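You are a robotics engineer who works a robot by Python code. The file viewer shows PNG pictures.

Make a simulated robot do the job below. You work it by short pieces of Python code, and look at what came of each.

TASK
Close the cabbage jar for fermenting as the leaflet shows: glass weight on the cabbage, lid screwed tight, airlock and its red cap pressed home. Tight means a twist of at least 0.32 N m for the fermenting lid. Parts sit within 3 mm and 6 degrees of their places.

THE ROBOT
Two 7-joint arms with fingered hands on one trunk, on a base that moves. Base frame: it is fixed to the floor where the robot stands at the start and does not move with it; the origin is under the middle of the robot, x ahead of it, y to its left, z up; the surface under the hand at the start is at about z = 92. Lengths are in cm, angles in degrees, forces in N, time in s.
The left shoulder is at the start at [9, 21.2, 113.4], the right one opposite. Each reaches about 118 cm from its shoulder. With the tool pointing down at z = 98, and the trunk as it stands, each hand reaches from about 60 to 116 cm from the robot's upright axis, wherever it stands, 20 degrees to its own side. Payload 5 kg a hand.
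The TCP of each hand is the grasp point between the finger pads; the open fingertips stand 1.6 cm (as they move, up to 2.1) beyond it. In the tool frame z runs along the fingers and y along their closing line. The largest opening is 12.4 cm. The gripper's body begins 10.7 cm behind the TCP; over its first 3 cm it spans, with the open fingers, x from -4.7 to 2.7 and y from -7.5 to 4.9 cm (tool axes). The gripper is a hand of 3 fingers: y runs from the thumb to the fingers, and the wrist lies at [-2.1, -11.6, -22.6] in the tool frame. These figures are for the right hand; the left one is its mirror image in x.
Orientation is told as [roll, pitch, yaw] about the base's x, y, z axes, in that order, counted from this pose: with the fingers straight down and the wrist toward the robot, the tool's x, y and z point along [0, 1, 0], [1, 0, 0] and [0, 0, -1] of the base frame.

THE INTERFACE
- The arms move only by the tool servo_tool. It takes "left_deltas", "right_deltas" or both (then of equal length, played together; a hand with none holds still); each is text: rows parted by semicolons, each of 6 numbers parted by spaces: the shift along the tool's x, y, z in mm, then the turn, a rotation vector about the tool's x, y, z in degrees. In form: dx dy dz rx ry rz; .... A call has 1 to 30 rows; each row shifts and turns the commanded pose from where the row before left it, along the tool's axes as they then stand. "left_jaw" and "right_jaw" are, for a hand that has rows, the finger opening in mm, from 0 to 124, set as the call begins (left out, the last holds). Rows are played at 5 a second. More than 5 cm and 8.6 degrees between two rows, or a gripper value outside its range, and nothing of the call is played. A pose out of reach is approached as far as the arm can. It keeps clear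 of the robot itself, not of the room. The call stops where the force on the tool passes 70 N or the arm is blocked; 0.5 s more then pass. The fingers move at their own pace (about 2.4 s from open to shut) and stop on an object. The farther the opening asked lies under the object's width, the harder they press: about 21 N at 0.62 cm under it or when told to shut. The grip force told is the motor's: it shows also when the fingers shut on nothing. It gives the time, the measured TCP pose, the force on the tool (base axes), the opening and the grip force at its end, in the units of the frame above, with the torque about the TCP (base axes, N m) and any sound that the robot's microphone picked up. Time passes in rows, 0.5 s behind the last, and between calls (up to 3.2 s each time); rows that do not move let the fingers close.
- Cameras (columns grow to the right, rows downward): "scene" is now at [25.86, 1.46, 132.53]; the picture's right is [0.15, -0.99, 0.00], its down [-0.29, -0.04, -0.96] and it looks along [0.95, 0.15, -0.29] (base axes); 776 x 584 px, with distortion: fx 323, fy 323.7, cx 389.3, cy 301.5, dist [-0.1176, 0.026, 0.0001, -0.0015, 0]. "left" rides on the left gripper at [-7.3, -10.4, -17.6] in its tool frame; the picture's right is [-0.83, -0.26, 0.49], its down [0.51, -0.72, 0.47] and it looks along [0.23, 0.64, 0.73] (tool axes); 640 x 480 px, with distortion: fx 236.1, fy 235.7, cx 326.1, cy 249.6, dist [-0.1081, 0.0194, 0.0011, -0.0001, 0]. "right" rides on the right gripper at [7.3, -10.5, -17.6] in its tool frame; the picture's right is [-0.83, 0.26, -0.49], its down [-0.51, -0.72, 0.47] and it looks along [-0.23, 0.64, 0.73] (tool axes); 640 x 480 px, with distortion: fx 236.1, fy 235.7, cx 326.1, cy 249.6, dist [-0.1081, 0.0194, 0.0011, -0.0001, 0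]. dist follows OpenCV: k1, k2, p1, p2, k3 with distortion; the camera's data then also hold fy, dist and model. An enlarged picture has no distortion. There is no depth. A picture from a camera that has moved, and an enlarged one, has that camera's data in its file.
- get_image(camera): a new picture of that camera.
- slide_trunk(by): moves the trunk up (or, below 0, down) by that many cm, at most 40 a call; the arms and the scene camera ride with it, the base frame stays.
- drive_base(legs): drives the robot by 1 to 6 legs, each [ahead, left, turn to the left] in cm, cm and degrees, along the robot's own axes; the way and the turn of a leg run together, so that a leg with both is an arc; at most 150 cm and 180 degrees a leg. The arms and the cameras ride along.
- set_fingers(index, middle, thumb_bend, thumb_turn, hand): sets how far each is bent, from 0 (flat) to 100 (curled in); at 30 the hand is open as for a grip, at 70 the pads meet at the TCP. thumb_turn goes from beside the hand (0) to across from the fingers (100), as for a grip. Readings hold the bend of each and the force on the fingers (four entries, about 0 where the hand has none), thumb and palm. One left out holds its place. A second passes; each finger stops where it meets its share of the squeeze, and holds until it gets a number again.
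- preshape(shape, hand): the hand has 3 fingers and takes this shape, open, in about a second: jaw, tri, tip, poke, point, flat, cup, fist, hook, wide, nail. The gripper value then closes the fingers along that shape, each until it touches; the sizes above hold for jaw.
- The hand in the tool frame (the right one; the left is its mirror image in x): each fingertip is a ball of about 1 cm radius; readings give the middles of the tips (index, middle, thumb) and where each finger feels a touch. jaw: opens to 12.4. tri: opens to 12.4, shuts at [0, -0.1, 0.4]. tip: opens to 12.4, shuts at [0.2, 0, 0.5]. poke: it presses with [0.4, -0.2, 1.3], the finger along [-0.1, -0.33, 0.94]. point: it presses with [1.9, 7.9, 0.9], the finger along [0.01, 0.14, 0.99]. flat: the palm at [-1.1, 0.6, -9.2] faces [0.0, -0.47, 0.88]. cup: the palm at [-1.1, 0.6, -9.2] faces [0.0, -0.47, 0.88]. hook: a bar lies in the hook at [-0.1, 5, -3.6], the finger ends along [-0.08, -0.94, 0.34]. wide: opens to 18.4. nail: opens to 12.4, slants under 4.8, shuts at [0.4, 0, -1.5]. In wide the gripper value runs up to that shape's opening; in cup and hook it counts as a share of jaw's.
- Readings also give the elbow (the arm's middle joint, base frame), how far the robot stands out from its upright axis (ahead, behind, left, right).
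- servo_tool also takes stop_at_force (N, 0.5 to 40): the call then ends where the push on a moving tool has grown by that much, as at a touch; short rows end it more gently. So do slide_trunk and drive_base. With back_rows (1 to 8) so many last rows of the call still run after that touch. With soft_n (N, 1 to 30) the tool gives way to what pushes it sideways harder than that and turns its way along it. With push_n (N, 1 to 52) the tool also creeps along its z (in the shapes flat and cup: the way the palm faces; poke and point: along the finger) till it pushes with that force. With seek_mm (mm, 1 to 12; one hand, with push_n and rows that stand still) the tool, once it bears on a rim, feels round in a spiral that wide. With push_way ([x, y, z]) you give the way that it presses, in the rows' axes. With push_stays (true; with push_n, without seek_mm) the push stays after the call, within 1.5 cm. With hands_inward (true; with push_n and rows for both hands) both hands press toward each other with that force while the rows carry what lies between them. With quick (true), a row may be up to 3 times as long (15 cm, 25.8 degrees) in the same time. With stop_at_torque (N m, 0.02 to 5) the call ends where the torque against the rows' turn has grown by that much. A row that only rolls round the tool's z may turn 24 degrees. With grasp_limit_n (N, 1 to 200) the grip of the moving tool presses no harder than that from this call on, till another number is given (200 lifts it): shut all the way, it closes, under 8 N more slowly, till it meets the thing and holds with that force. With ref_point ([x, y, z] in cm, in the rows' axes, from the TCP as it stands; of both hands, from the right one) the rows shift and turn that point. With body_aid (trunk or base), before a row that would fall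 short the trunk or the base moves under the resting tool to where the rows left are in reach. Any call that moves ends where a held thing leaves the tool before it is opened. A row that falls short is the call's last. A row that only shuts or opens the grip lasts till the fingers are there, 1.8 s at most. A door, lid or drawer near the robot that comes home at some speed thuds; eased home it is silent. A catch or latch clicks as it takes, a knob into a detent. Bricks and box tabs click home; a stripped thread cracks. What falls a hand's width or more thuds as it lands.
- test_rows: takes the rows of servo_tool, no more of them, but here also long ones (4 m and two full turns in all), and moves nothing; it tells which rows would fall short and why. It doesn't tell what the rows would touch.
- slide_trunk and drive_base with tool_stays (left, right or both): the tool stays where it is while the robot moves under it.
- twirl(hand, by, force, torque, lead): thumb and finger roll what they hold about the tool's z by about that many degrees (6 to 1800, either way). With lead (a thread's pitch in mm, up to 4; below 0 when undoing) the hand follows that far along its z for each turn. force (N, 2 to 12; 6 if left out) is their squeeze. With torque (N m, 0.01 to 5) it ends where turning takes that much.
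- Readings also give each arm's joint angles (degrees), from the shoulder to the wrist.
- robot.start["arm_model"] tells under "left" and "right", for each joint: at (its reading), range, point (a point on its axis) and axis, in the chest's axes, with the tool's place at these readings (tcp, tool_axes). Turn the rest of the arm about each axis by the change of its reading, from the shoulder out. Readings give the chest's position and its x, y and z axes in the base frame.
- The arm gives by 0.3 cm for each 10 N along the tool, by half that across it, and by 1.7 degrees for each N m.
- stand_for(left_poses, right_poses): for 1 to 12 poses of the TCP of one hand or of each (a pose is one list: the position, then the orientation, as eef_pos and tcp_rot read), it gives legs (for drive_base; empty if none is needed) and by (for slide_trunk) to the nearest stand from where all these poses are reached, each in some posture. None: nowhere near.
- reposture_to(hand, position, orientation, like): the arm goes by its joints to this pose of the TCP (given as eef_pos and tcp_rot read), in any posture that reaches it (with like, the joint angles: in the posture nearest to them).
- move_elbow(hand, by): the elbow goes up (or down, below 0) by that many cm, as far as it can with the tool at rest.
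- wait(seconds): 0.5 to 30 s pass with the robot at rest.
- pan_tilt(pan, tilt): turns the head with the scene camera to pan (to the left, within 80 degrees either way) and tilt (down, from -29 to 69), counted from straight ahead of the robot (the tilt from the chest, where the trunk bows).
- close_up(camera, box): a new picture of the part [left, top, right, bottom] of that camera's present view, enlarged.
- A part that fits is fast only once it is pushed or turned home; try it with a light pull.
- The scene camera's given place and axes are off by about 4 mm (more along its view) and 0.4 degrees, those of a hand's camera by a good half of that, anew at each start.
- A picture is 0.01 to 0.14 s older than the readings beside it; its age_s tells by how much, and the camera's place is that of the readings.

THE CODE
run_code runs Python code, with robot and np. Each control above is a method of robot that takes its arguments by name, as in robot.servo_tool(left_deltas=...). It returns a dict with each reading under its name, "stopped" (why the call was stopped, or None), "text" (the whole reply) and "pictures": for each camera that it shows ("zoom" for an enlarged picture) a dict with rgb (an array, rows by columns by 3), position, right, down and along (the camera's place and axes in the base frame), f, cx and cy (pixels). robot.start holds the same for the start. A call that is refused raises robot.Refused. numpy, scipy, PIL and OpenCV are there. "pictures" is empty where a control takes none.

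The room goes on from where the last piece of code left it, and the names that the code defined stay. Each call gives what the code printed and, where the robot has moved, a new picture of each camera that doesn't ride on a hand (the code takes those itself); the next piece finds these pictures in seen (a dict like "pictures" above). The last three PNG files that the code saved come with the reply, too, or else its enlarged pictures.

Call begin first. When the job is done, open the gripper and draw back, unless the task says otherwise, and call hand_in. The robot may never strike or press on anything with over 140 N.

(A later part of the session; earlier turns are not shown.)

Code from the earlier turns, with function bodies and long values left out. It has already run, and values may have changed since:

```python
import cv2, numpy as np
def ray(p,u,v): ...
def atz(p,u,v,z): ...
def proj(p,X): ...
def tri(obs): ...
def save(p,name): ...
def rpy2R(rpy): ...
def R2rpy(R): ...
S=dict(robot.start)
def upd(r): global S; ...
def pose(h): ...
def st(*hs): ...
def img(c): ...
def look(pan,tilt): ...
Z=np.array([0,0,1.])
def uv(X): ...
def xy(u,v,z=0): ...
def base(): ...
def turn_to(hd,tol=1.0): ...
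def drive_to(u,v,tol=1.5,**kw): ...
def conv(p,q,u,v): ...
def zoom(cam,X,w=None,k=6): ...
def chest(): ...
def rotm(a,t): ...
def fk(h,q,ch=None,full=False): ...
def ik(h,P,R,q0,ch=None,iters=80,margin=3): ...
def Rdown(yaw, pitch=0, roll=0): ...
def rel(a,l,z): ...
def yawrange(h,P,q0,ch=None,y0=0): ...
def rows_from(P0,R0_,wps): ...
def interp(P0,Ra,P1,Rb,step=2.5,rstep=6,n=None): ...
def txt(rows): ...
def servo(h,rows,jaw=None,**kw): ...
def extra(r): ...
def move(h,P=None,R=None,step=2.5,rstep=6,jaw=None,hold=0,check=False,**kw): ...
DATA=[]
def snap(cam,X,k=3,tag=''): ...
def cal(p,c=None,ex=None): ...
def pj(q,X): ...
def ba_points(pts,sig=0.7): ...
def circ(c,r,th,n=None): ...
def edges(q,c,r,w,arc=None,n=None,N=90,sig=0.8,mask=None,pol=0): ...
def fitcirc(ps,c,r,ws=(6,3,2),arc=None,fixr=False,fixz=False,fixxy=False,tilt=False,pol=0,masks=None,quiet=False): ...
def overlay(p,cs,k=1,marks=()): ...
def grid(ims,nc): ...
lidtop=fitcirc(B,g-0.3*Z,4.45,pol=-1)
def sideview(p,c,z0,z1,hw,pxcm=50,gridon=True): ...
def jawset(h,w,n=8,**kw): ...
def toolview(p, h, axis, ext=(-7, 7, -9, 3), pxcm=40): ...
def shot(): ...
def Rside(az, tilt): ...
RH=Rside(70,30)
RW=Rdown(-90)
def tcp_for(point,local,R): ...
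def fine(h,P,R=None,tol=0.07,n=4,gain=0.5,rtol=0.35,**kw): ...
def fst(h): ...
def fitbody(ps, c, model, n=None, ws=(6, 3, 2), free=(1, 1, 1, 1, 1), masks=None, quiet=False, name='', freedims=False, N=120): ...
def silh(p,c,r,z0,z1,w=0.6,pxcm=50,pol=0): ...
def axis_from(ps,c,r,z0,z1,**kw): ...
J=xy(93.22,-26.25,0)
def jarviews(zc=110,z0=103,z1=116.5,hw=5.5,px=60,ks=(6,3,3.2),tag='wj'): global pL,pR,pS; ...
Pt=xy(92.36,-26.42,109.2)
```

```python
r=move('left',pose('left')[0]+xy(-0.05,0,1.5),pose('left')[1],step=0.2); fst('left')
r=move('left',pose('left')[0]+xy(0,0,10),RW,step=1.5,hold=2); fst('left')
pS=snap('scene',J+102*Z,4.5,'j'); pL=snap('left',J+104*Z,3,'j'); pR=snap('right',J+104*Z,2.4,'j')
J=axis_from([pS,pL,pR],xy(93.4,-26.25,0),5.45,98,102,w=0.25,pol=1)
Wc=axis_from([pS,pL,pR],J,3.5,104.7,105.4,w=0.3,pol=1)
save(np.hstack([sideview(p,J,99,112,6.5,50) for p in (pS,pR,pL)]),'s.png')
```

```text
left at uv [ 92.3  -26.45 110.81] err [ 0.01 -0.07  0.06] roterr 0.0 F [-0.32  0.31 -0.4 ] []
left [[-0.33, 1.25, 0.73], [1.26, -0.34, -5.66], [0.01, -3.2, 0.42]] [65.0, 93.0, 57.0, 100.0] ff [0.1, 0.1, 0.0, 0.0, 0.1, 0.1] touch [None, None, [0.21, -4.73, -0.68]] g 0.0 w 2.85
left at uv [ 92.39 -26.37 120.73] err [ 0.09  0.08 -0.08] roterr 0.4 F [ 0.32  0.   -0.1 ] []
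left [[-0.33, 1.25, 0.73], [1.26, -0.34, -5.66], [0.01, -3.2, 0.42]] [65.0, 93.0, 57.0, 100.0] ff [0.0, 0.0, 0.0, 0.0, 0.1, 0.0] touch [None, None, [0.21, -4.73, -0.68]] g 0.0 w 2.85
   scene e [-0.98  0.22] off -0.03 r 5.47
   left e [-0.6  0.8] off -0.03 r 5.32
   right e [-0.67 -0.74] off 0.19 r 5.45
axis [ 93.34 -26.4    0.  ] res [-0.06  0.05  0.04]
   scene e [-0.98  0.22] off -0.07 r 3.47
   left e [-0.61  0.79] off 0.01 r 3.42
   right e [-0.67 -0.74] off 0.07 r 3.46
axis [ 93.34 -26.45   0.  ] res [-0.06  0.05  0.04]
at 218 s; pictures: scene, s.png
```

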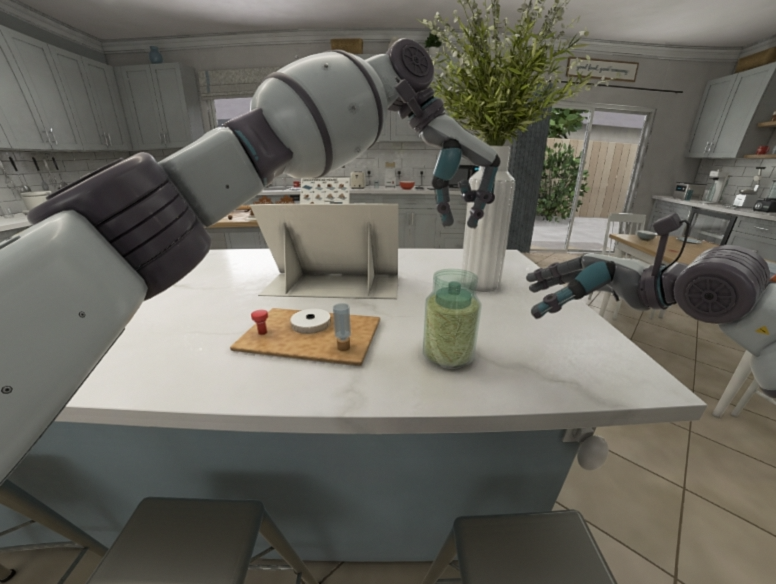

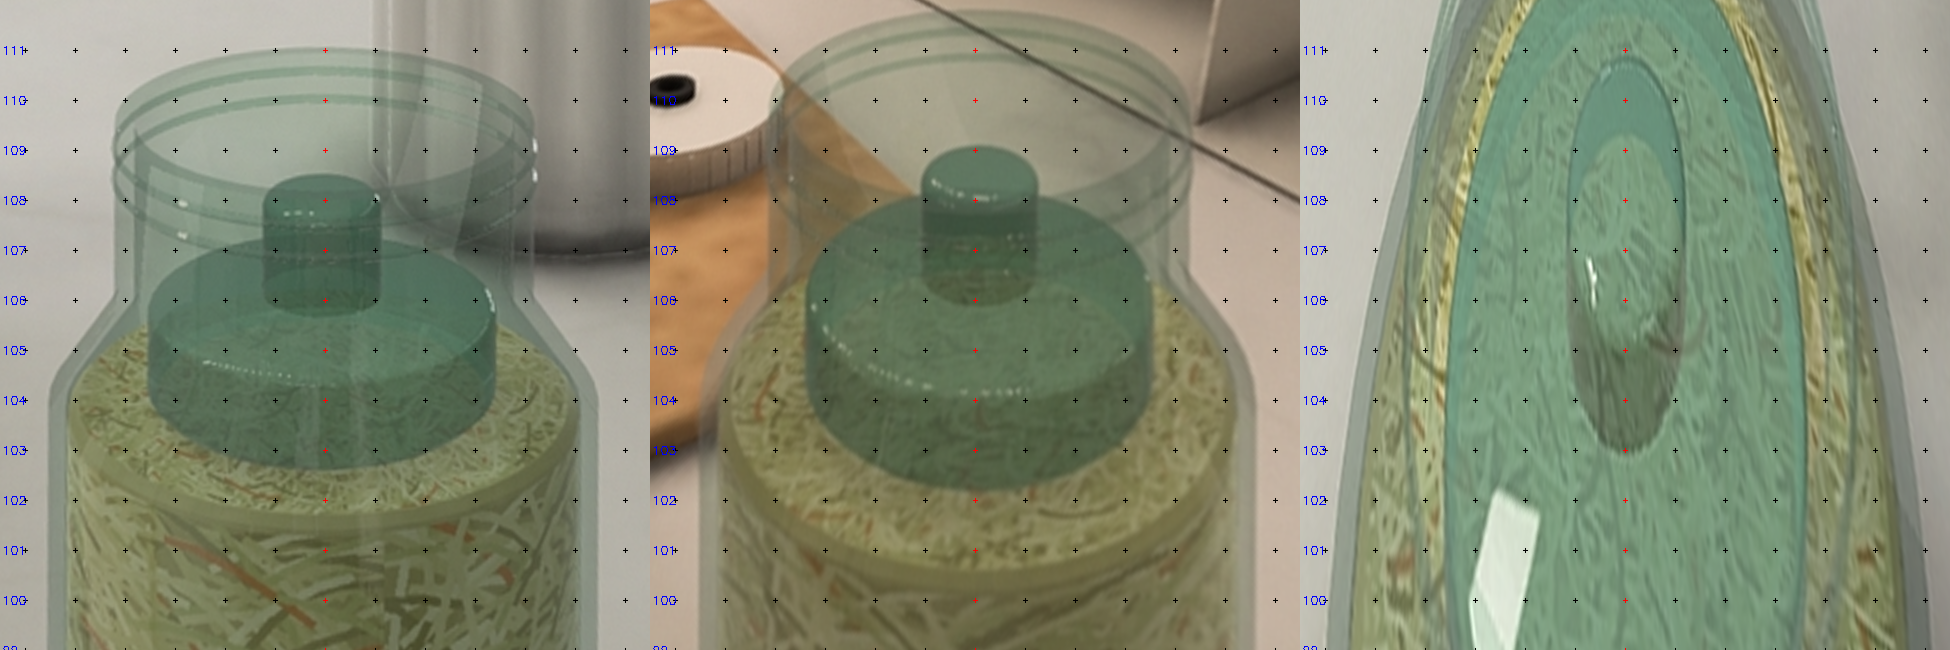

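```python
r=move('left',xy(112,-30,122),Rdown(-40),step=2.5)
upd(robot.preshape(shape='wide',hand='right')); jawset('right',14.5,6); fst('right')
zh=RH[:,2].copy(); zh[2]=0; zh/=np.linalg.norm(zh)
PH=J+0.3*zh+98.8*Z
r=move('right',PH-9*RH[:,2],RH,step=1.5,hold=2,stop_at_force=5); st('right')
r=move('right',PH,RH,check=True)
pR=snap('right',J+100*Z,1.3,'h'); save(pR,'r.png')
```

```text
left at uv [111.93 -30.12 121.99] err [-0.07 -0.12 -0.01] roterr 0.5 F [ 0.1  -0.66  0.6 ] []
right [[0.85, 8.13, -0.32], [-1.6, 8.17, -0.18], [-0.01, -8.32, -0.35]] [27.0, 26.0, 3.0, 99.0] ff [0.0, 0.1, 0.0, 0.0, 0.0, 0.0] touch None g 0.0 w 14.65
right at uv [ 86.17 -23.84 103.33] err [-0.12 -0.    0.03] roterr 0.2 F [ 1.27 -0.61  0.8 ] []
t 228.3 stopped: None base [84.34, 86.12, -72.7] out [92.7, 28.9, 51.5, 69.8] trunk [-32.6, 23.7]
  right pos [89.35, 3.33, 103.33] rot [60.0, 0.0, -92.2] F [1.4, -0.2, 0.8] T [-0.04, -0.01, -0.01] w 14.65 g 0.0
    q [76.9, 56.7, -31.4, 114.8, -121.4, 49.3, -93.7] elb [36.08, 39.34, 95.55] ff [0.1, 0.0, 0.1, 0.0, 0.0, 0.0]
test: every row is in reach
right fingertips at the last pose, as now bent (base frame): [[97.0, -5.0, 99.5], [95.9, -5.1, 97.4], [97.3, 11.4, 98.9]]
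at 228 s; pictures: scene, r.png
```

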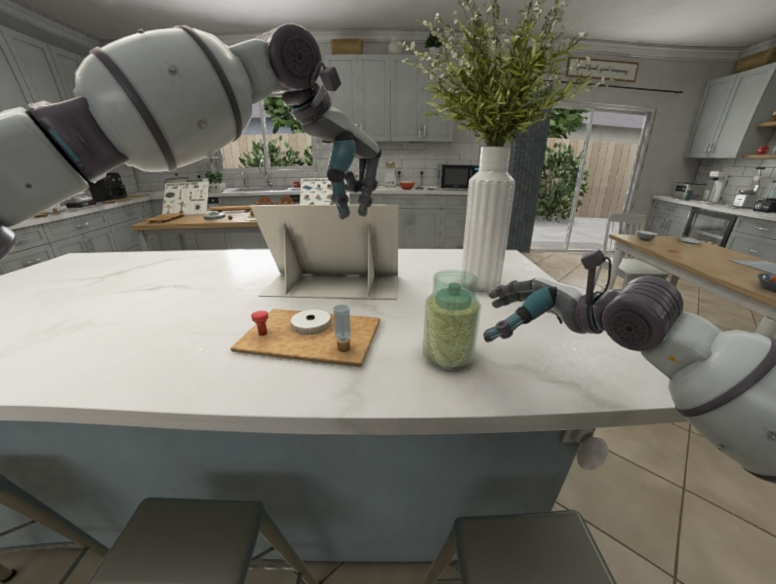

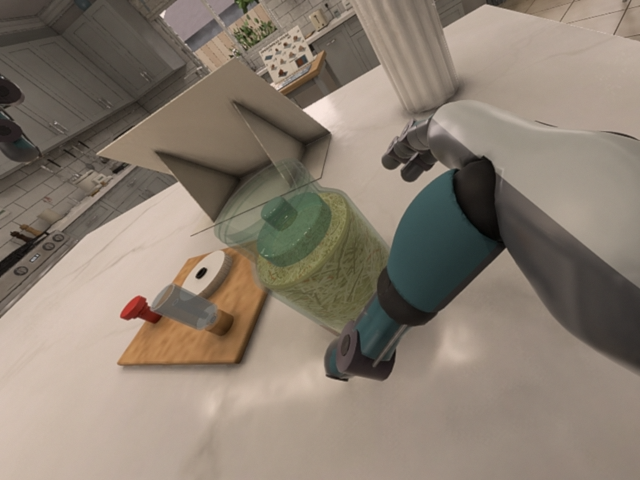

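```python
r=move('right',PH,RH,step=0.7,hold=2,stop_at_force=4); fine('right',PH,RH,tol=0.1); st('right')
r=jawset('right',12.0,6); fst('right')
r=jawset('right',0,12,grasp_limit_n=7); fst('right'); print(S.get('right_mean force'),extra(r))
pS=snap('scene',J+102*Z,3,'j'); save(pS,'m.png')
```

```text
right at uv [ 93.5  -26.47  98.68] err [-0.12  0.04 -0.12] roterr 0.3 F [-0.61  0.4   0.2 ] []
right fine(3) [ 93.6  -26.53  98.77] err [-0.02 -0.03 -0.03] roterr 0.3 F [ 0.55 -0.91  0.3 ]
t 234.6 stopped: None base [84.34, 86.12, -72.7] out [92.7, 28.9, 51.5, 64.5] trunk [-32.6, 23.7]
  right pos [97.24, 3.01, 98.77] rot [60.1, -0.1, -92.1] F [0.8, -0.7, 0.3] T [-0.03, -0.01, 0.07] w 14.65 g 0.0
    q [77.3, 47.1, -35.9, 112.4, -132.7, 50.7, -90.0] elb [42.35, 36.73, 91.31] ff [0.1, 0.1, 0.1, 0.0, 0.0, 0.1]
right [[0.87, 7.34, 0.25], [-1.53, 7.01, 0.41], [-0.06, -7.35, 0.13]] [29.0, 31.0, 5.0, 98.0] ff [12.1, 0.0, 0.0, 0.0, 14.8, 0.1] touch [[1.32, 4.75, -4.51], None, [0.51, -4.88, -3.13]] g 4.6 w 11.95
right [[0.72, 7.17, 0.42], [-1.55, 7.11, 0.4], [-0.06, -7.15, 0.21]] [30.0, 31.0, 30.0, 97.0] ff [8.6, 0.1, 0.0, 0.1, 7.7, 0.0] touch [[1.35, 4.58, -4.55], None, [0.44, -5.13, -2.8]] g 7.5 w 12.38
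[-1.93, -0.55, -0.01] []
at 240 s; pictures: scene, m.png
```

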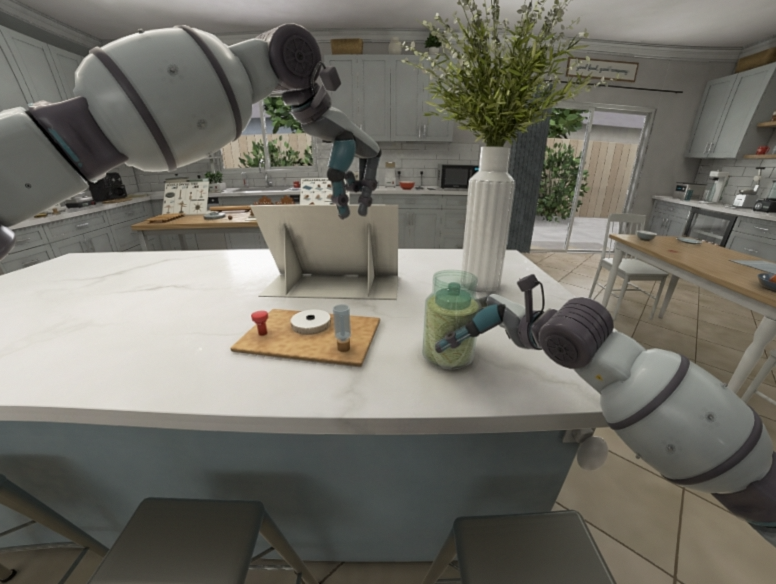

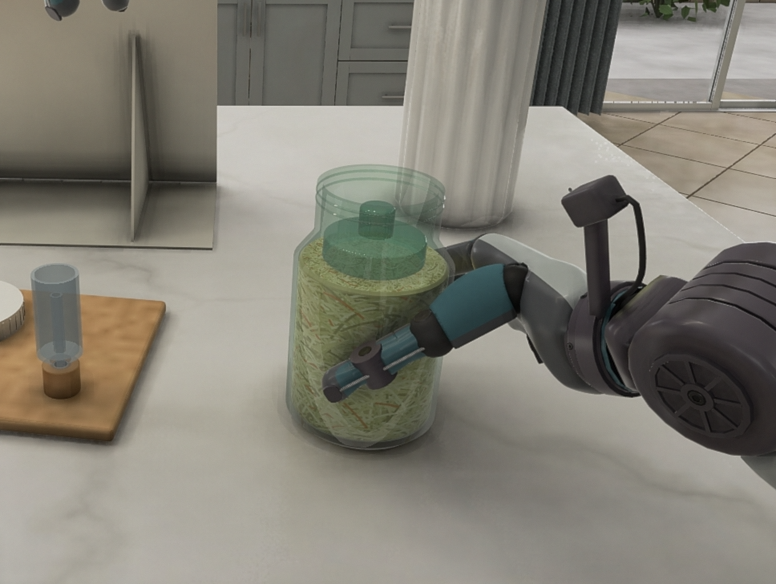

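```python
r=jawset('right',14.0,6); fst('right')
pS=snap('scene',J+102*Z,4.5,'j'); pR=snap('right',J+104*Z,1.5,'j'); pL=snap('left',J+104*Z,3,'j')
J=axis_from([pS,pL,pR],J,4.17,107.2,108.2,w=0.35,pol=1)
PH=J-0.8*zh+98.8*Z
move('right',PH,RH,step=0.5,hold=2); fine('right',PH,RH,tol=0.1)
r=jawset('right',0,14,grasp_limit_n=6); fst('right'); print(S.get('right_mean force'),extra(r))
pS=snap('scene',J+102*Z,3,'j'); save(pS,'m.png')
```

```text
right [[0.81, 7.88, -0.08], [-1.53, 7.98, 0.15], [-0.01, -7.98, -0.28]] [28.0, 26.0, 11.0, 97.0] ff [0.0, 0.0, 0.0, 0.0, 0.0, 0.0] touch [[1.35, 4.58, -4.55], None, [0.44, -5.13, -2.8]] g 0.0 w 14.04
   scene e [-0.98  0.22] off -0.09 r 4.16
   left e [-0.41  0.91] off 0.03 r 4.25
   right e [-0.89 -0.45] off 0.07 r 4.11
axis [ 93.34 -26.43   0.  ] res [-0.08  0.05  0.06]
right at uv [ 92.7  -26.11  98.83] err [0.11 0.04 0.03] roterr 0.3 F [-0.44 -0.07  0.5 ] []
right fine(3) [ 92.63 -26.05  98.99] err [0.04 0.11 0.19] roterr 0.6 F [ 0.03 -0.22  0.3 ]
right [[0.77, 6.63, 0.49], [-1.65, 6.26, 0.5], [0.04, -6.3, 0.4]] [34.0, 36.0, 36.0, 98.0] ff [2.8, 4.4, 0.0, 0.1, 5.4, 0.0] touch [[1.05, 5.24, -1.57], [-1.53, 5.46, 0.53], [0.0, -5.46, 0.49]] g 6.0 w 10.71
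[-0.85, -1.65, 0.35] []
at 250 s; pictures: scene, m.png
```

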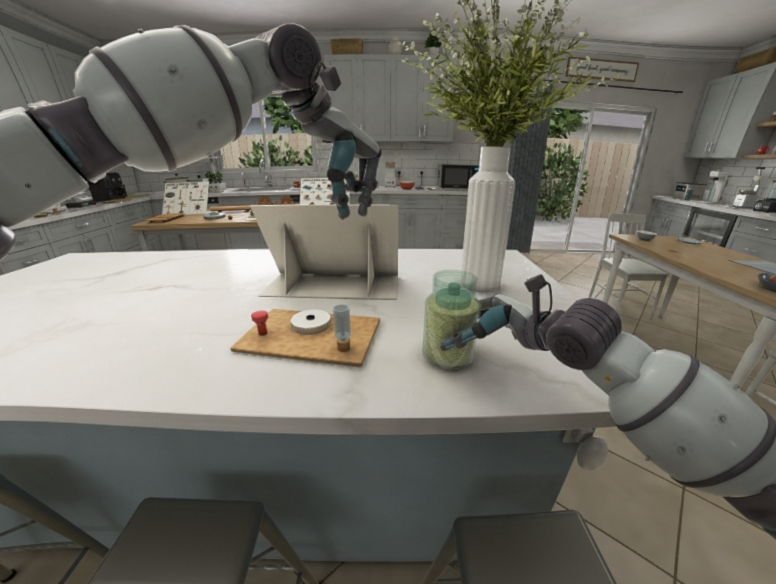

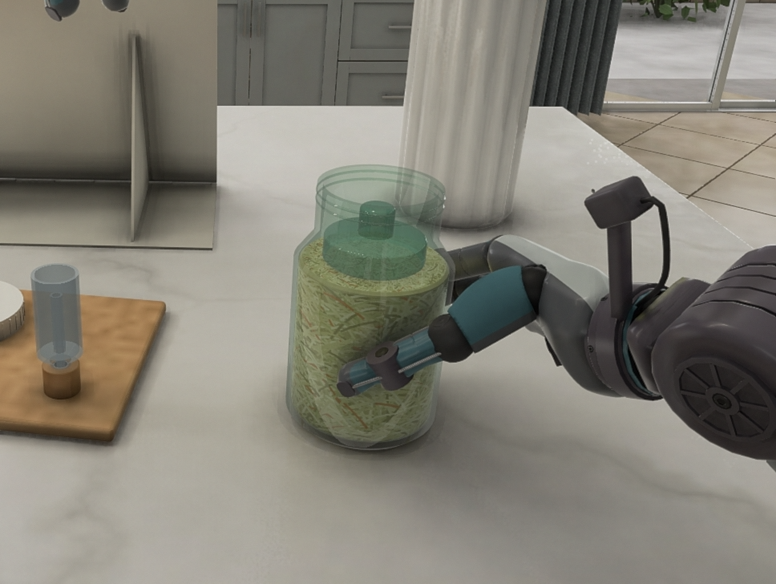

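```python
r=jawset('right',13.0,5); fst('right')
upd(robot.preshape(shape='tri',hand='left')); r=jawset('left',11.6,6); fst('left')
lidtop=fitcirc([DATA[i] for i in (0,1,3,4,5,8)],lidtop[0],4.7,ws=(3,2),pol=-1)
RL=Rdown(-10)
LC=lidtop[0]
r=move('left',LC+9*Z,RL,step=2,hold=2); st('left')
pS=snap('scene',LC,5,'l'); pL=snap('left',LC,2.0,'l')
save(grid([overlay(pS,[lidtop]),overlay(pL,[lidtop])],2),'m.png')
```

```text
right [[0.89, 7.41, 0.22], [-1.66, 7.47, 0.36], [0.01, -7.45, 0.08]] [30.0, 29.0, 36.0, 97.0] ff [0.0, 0.0, 0.0, 0.0, 0.2, 0.0] touch [[1.05, 5.24, -1.57], [-1.53, 5.46, 0.53], [0.0, -5.46, 0.49]] g 0.1 w 12.93
left [[-1.22, 6.74, 0.5], [1.19, 6.77, 0.5], [-0.03, -6.97, 0.35]] [32.0, 32.0, 32.0, 97.0] ff [0.0, 0.1, 0.1, 0.0, 0.1, 0.1] touch [None, None, [0.21, -4.73, -0.68]] g 0.1 w 11.73
circle uv [124.89 -37.61  94.91] r 4.68 tilt [0. 0.] n [90, 90, 90, 90, 90, 90] med res 0.57
left at uv [124.92 -37.55 104.04] err [0.03 0.06 0.13] roterr 0.4 F [ 0.14 -0.88  0.4 ] []
t 257.5 stopped: None base [84.34, 86.12, -72.7] out [104.1, 28.9, 56.8, 65.3] trunk [-32.6, 23.7]
  left pos [130.43, 1.98, 104.04] rot [-0.1, -0.3, -82.1] F [0.4, -0.8, 0.4] T [-0.01, -0.01, -0.01] w 11.73 g 0.0
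    q [132.8, 39.3, -89.3, 79.5, 76.0, -65.9, 34.0] elb [144.82, 55.41, 120.05] ff [0.1, 0.1, 0.0, 0.1, 0.0, 0.1]
at 257 s; pictures: scene, m.png
```

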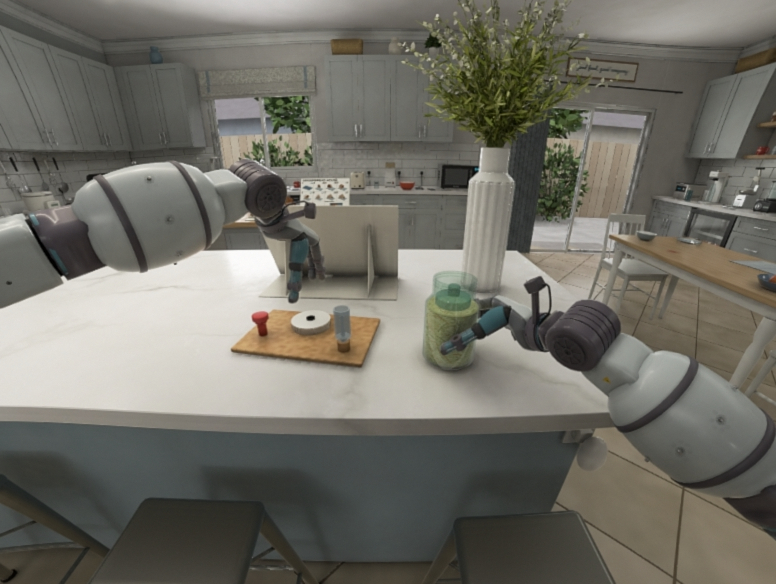

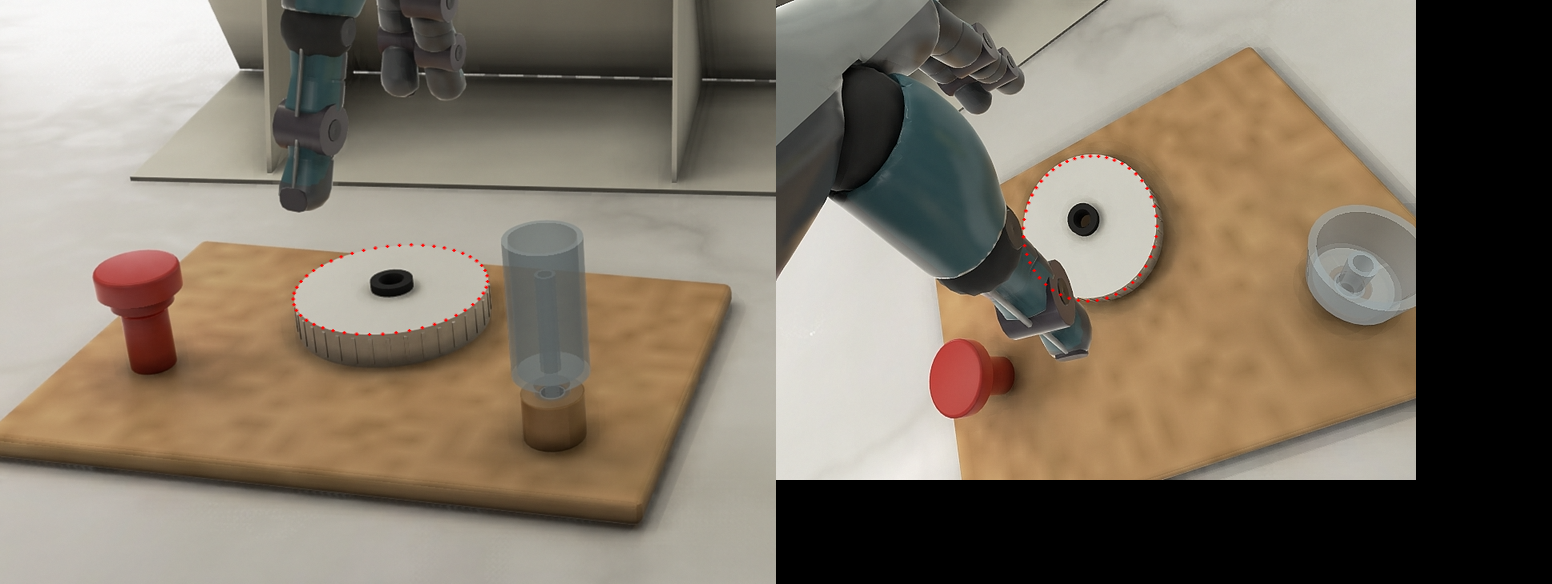

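```python
Pg=np.r_[LC[:2],96.2]
r=move('left',Pg,RL,step=1.0,hold=2,stop_at_force=5); fine('left',Pg,RL,tol=0.1)
r=move('left',np.r_[LC[:2],94.3],RL,step=0.15,stop_at_force=3); fst('left')
r=move('left',pose('left')[0]+0.25*Z,RL,step=0.15,hold=2); fst('left')
pS=snap('scene',LC,6,'l'); pL=snap('left',LC,1.8,'l')
save(grid([overlay(pS,[lidtop]),overlay(pL,[lidtop])],2),'m.png')
```

```text
left at uv [124.82 -37.83  96.15] err [-0.07 -0.22 -0.05] roterr 0.4 F [-0.26  0.82 -0.3 ] []
left fine(2) [124.9  -37.6   96.17] err [ 0.    0.02 -0.03] roterr 0.2 F [-0.42  0.34  0.5 ]
STOPPED stopped in row 13 (left hand): the force on the tool changed by as much as was asked; the commanded pose now lies on the row's line, as far along as the tool got
left at uv [125.03 -37.61  94.8 ] err [0.14 0.01 0.5 ] roterr 0.3 F [ 0.49 -1.1   1.9 ] []
left [[-1.26, 6.81, 0.61], [1.19, 6.77, 0.5], [-0.03, -6.97, 0.35]] [32.0, 33.0, 32.0, 97.0] ff [0.0, 0.9, 0.0, 0.0, 0.1, 0.1] touch [None, [1.17, 6.99, 1.61], None] g 0.1 w 11.72
left at uv [124.83 -37.52  95.  ] err [-0.2   0.09 -0.05] roterr 0.5 F [ 0.32 -0.31  0.7 ] []
left [[-1.26, 6.81, 0.61], [1.19, 6.77, 0.5], [-0.03, -6.97, 0.35]] [32.0, 33.0, 32.0, 97.0] ff [0.1, 0.1, 0.1, 0.1, 0.1, 0.0] touch [None, [1.17, 6.99, 1.61], None] g 0.0 w 11.72
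at 267 s; pictures: scene, m.png
```

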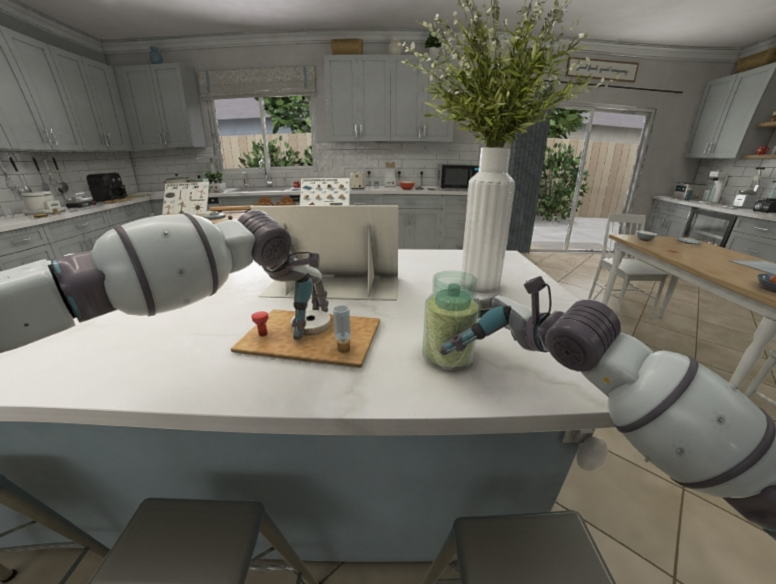

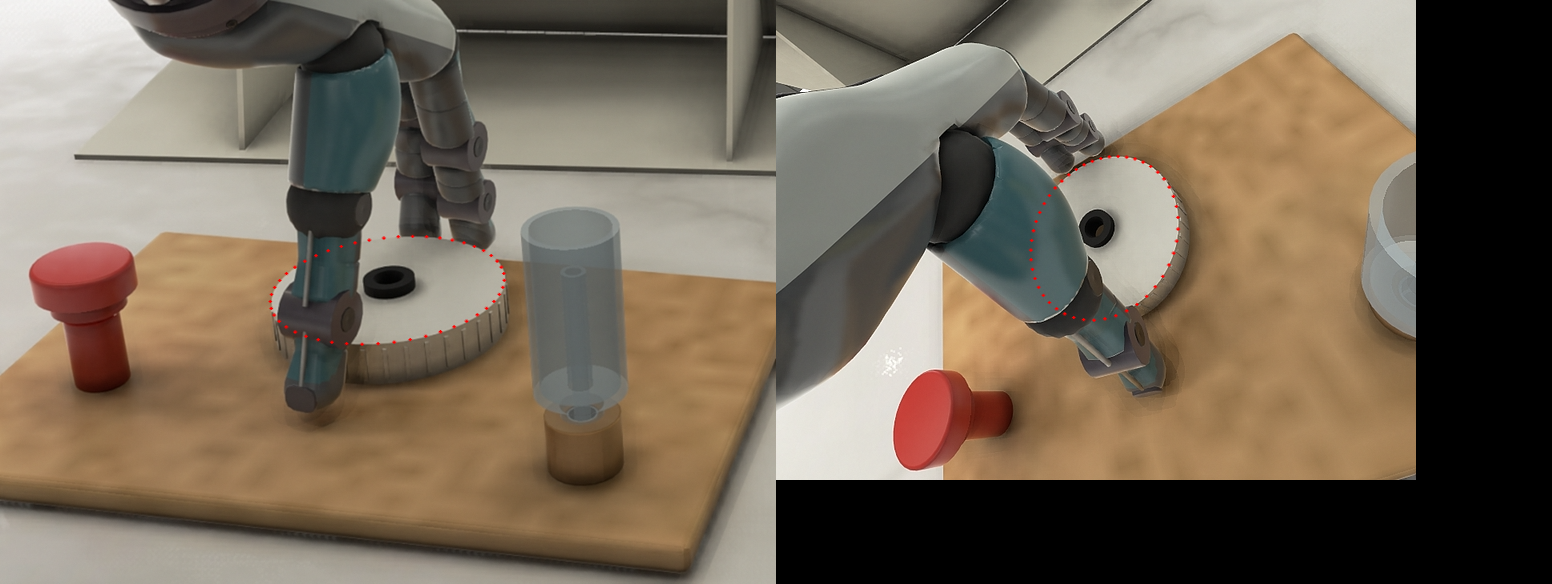

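```python
fine('left',np.r_[LC[:2],94.9],RL,tol=0.06)
r=jawset('left',0,12,grasp_limit_n=6); fst('left'); print(S.get('left_mean force'),extra(r))
r=jawset('left',0,6,grasp_limit_n=12); fst('left'); print(S.get('left_mean force'),extra(r))
r=move('left',pose('left')[0]+2.5*Z,RL,step=0.4,hold=3); fst('left'); print(S.get('left_mean force'))
pS=snap('scene',LC+2*Z,6,'l'); pL=snap('left',LC+2.5*Z,2.6,'l')
LM=[(0,4.68,None,-1)]
lf=fitbody([pS,pL],LC+2.5*Z,LM,ws=(8,4,2),name='lid')
P,R=pose('left'); print('lid in tool',R.T@(lf['c']-P),R.T@lf['n'])
save(grid([overlay(pS,lf['circles']),overlay(pL,lf['circles'])],2),'m.png')
```

```text
left fine(3) [124.78 -37.68  94.91] err [-0.12 -0.07  0.01] roterr 0.3 F [ 0.2  -1.01 -0.5 ]
left [[-1.26, 5.45, 0.6], [1.14, 5.4, 0.46], [-0.04, -5.34, 0.41]] [41.0, 42.0, 41.0, 99.0] ff [2.5, 2.8, 0.1, 0.0, 5.2, 0.0] touch [[-1.23, 4.6, 0.47], [0.93, 4.61, 0.5], [0.06, -4.62, 0.39]] g 5.9 w 8.93
[-0.01, 0.13, 0.29] []
left [[-1.21, 5.29, 0.54], [1.17, 5.27, 0.57], [-0.04, -5.34, 0.41]] [42.0, 42.0, 42.0, 99.0] ff [5.2, 5.8, 0.1, 0.0, 11.2, 0.1] touch [[-1.16, 4.62, 0.52], [0.95, 4.62, 0.49], [-0.05, -4.62, 0.44]] g 11.7 w 8.73
[-0.18, 0.18, 0.31] []
left at uv [124.89 -37.72  97.44] err [ 0.1  -0.04  0.01] roterr 0.3 F [ 0.5   0.26 -0.8 ] []
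left [[-1.21, 5.29, 0.54], [1.17, 5.27, 0.57], [-0.04, -5.34, 0.41]] [42.0, 42.0, 42.0, 99.0] ff [5.1, 5.6, 0.0, 0.0, 11.0, 0.0] touch [[-1.15, 4.52, 0.46], [0.89, 4.6, 0.53], [-0.08, -4.58, 0.45]] g 12.3 w 8.73
[-0.23, 0.27, -0.21]
lid uv [124.97 -37.56  97.37] tilt u,v [-2.37  0.04] dims [0.   4.68] n 125 med 0.34
lid in tool [ 0.05 -0.17  0.07] [-0.05  0.   -1.  ]
at 277 s; pictures: scene, m.png
```

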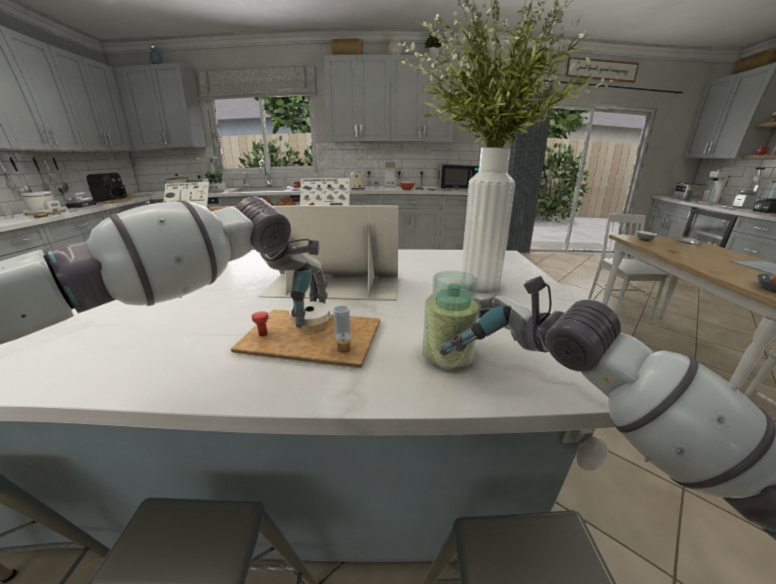

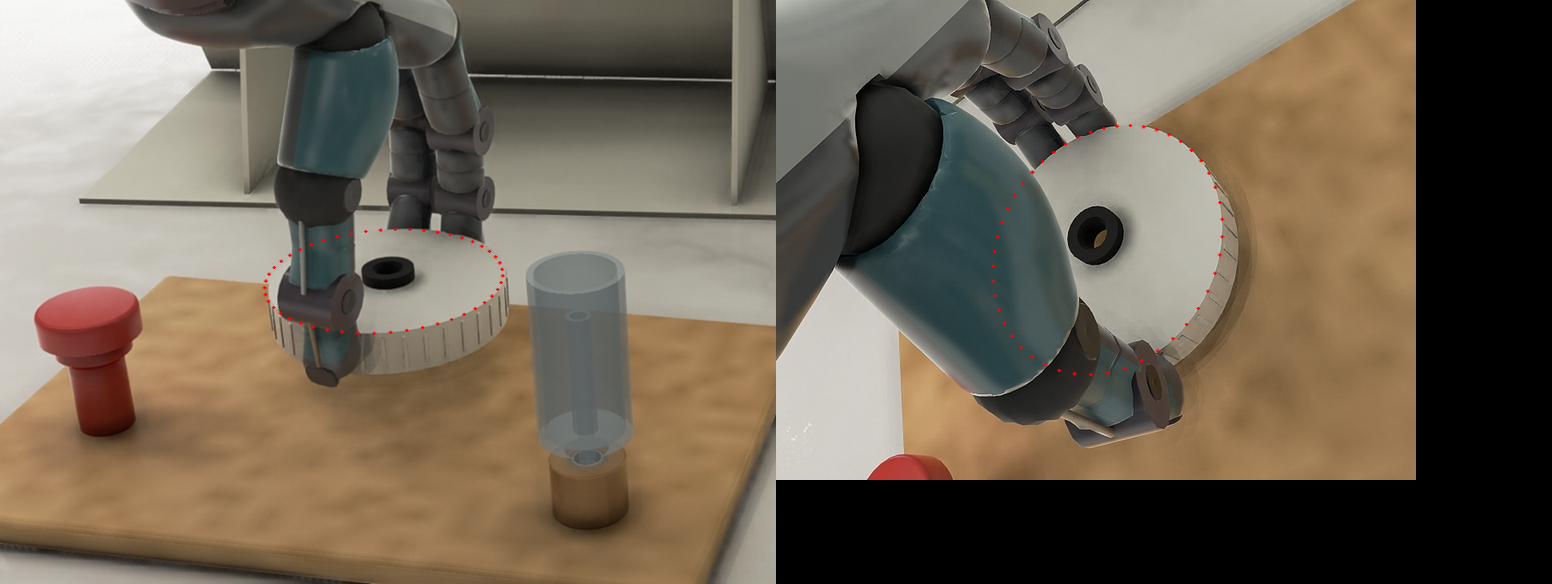

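```python
P0=pose('left')[0]
r=move('left',np.r_[P0[:2],115],RL,step=1.5)
R60=Rdown(55)
r=move('left',J+115*Z,R60,check=True)
r=move('left',J+115*Z,R60,step=1.5,rstep=4,hold=3); st('left','right'); fst('left'); fst('right')
rows=[[0,0,50,0,0,0]]+[[0,0,0,0,0,8]]*20
print(robot.test_rows(left_deltas=txt(rows))['text'])
```

```text
left at uv [124.63 -37.42 114.92] err [-0.26  0.3  -0.08] roterr 0.2 F [-0.7   0.12 -1.2 ] []
test: every row is in reach
left fingertips at the last pose, as now bent (base frame): [[101.8, 0.2, 114.4], [102.5, 2.5, 114.4], [92.0, 4.6, 114.5]]
left at uv [ 93.44 -26.35 114.91] err [ 0.1   0.08 -0.09] roterr 0.4 F [ 0.12  0.38 -0.3 ] []
t 285.1 stopped: None base [84.34, 86.12, -72.7] out [91.5, 28.9, 27.8, 65.3] trunk [-32.6, 23.8]
  left pos [97.03, 3.14, 114.91] rot [0.1, -0.1, -17.8] F [0.0, 0.4, -0.3] T [0.03, -0.01, 0.03] w 8.73 g 12.2
    q [149.0, -0.6, -98.8, 64.3, 82.4, -109.4, 111.4] elb [116.17, 41.51, 133.46] ff [5.1, 5.7, 0.0, 0.0, 10.8, 0.0]
  right pos [96.13, 3.18, 98.98] rot [60.3, 0.2, -92.8] F [0.0, -0.4, -0.7] T [-0.02, 0.0, 0.02] w 12.97 g 0.0
    q [76.9, 48.4, -35.4, 113.3, -132.4, 50.5, -89.1] elb [41.35, 37.37, 91.08] ff [0.1, 0.0, 0.0, 0.0, 0.1, 0.0]
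left [[-1.21, 5.29, 0.54], [1.17, 5.27, 0.57], [-0.04, -5.34, 0.41]] [42.0, 42.0, 42.0, 99.0] ff [5.1, 5.7, 0.0, 0.0, 10.8, 0.0] touch [[-1.2, 4.62, 0.47], [0.88, 4.56, 0.51], [-0.04, -4.53, 0.45]] g 12.2 w 8.73
right [[0.89, 7.41, 0.22], [-1.66, 7.47, 0.36], [0.01, -7.45, 0.08]] [30.0, 28.0, 36.0, 97.0] ff [0.1, 0.0, 0.0, 0.0, 0.1, 0.0] touch [[1.05, 5.24, -1.57], [-1.53, 5.46, 0.53], [0.0, -5.46, 0.49]] g 0.0 w 12.97
every row is in reach
left fingertips at the last pose, as now bent (base frame): [[91.8, 4.0, 109.4], [91.9, 1.6, 109.4], [102.5, 3.2, 109.5]]
at 285 s; pictures: scene
```

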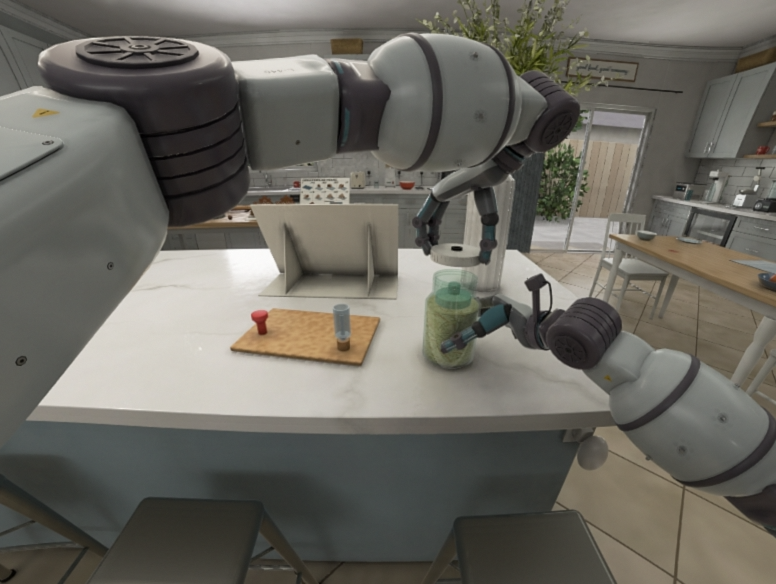

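```python
r=move('left',J+112.3*Z,R60,step=0.6,hold=2)
r=jawset('right',0,10,grasp_limit_n=6); r=jawset('right',0,6,grasp_limit_n=16); fst('right'); print(S.get('right_mean force'),extra(r)); fst('left')
jarviews(zc=110,z0=104,z1=116,hw=6.5,px=50,ks=(6,2.6,2.0),tag='lj')
```

```text
left at uv [ 93.33 -26.54 112.31] err [-0.01 -0.11  0.01] roterr 0.1 F [-0.66 -0.42 -0.3 ] []
right [[0.87, 6.75, 0.52], [-1.48, 6.05, 0.53], [-0.05, -6.27, 0.44]] [32.0, 37.0, 34.0, 98.0] ff [12.8, 3.7, 0.0, 0.0, 13.7, 0.0] touch [[1.15, 5.25, -1.67], [-1.49, 5.41, 0.64], [0.37, -5.12, -1.75]] g 15.6 w 11.23
[-1.21, -3.21, 0.98] []
left [[-1.21, 5.29, 0.54], [1.17, 5.27, 0.57], [-0.04, -5.34, 0.41]] [42.0, 42.0, 42.0, 99.0] ff [5.0, 5.6, 0.1, 0.1, 10.9, 0.0] touch [[-1.26, 4.58, 0.46], [0.93, 4.55, 0.5], [0.0, -4.7, 0.47]] g 12.0 w 8.73
scene e [-0.98  0.22]; right e [-0.88 -0.48]; left e [ 0.02 -1.  ];
at 291 s; pictures: scene, s.png
```

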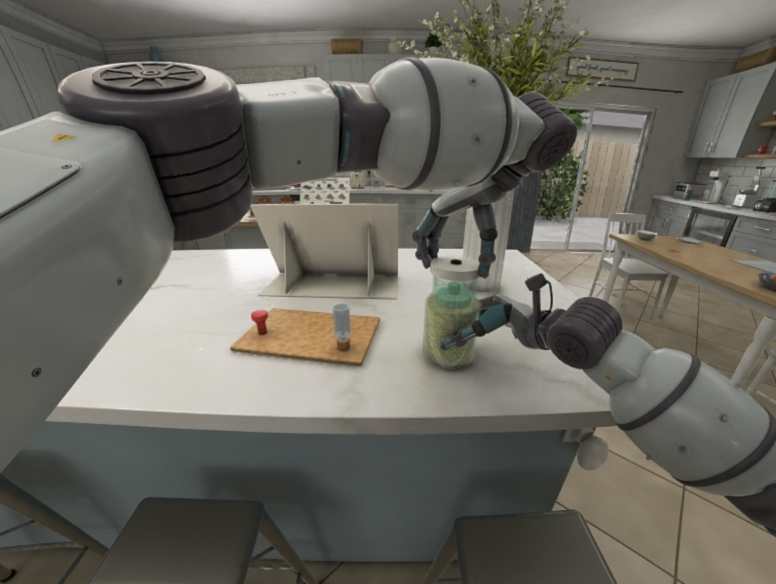

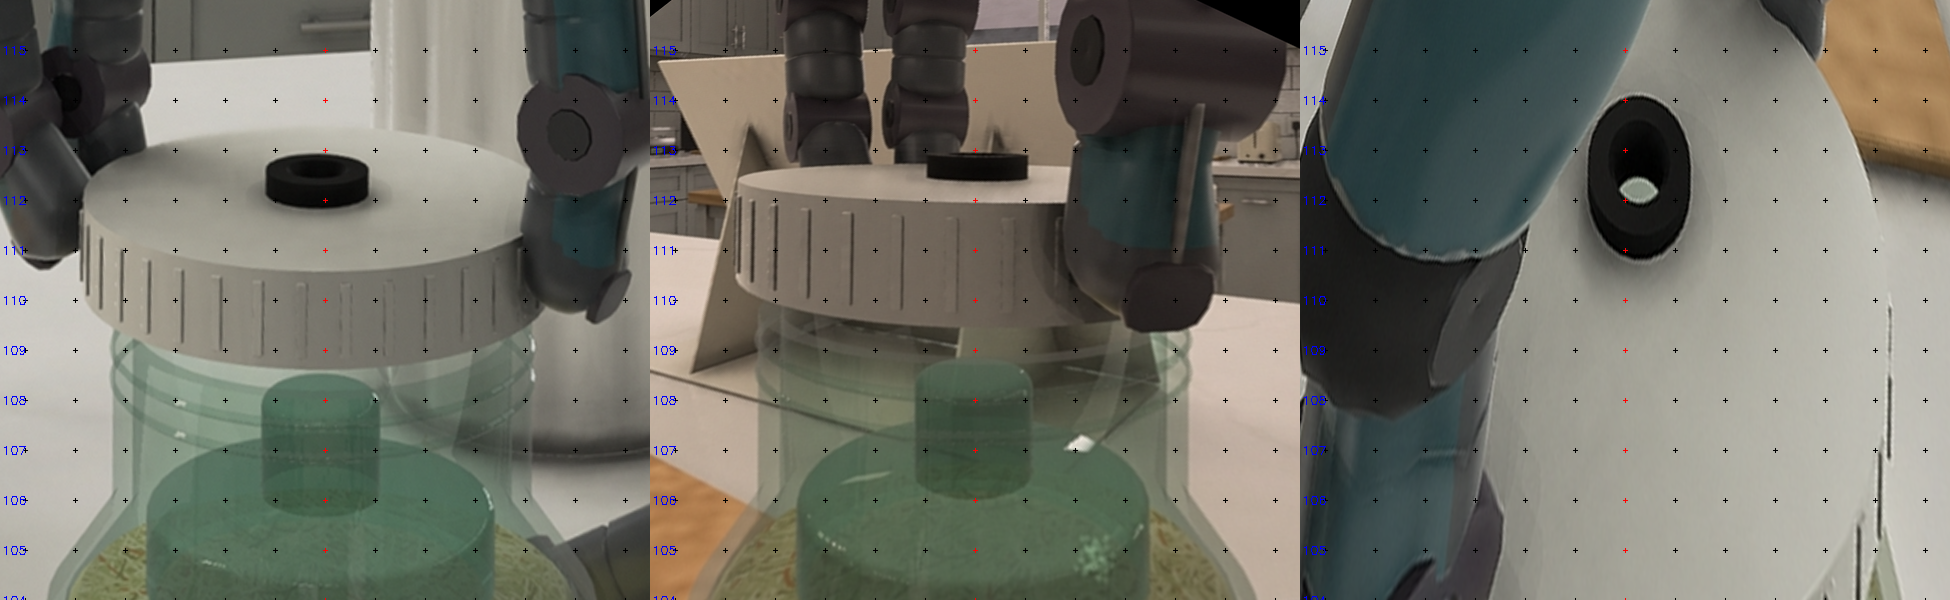

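```python
LM2=[(0,4.68,None,0),(-1.75,4.70,(0,70),0,(0,1)),(0.45,1.03,(100,180),1)]
lf=fitbody([pS,pR,pL],pose('left')[0]+xy(0.1,-0.15,-0.05),LM2,ws=(6,4,2),name='lid',freedims=[[0,0],[1,0],[1,0]])
P,R=pose('left'); print('lid in tool',R.T@(lf['c']-P),R.T@lf['n'])
save(grid([overlay(p,lf['circles']) for p in (pS,pR,pL)],2),'m.png')
Pt=P+xy(-0.04,0.26,-0.3)
fine('left',Pt,R60,gain=0.6)
jarviews(zc=110,z0=104,z1=116,hw=6.5,px=50,ks=(6,2.6,2.0),tag='lj')
```

```text
lid uv [ 93.53 -26.69 112.07] tilt u,v [-0.86 -0.61] dims [ 0.    4.68 -1.81  4.7   0.5   1.03] n 381 med 0.46
lid in tool [0.02 0.27 0.24] [-0.02 -0.   -1.  ]
left fine(3) [ 93.21 -26.38 112.03] err [-0.05 -0.08  0.02] roterr 0.4 F [ 0.13 -0.25 -0.2 ]
scene e [-0.98  0.22]; right e [-0.87 -0.49]; left e [-0.01 -1.  ];
at 294 s; pictures: scene, m.png, s.png
```

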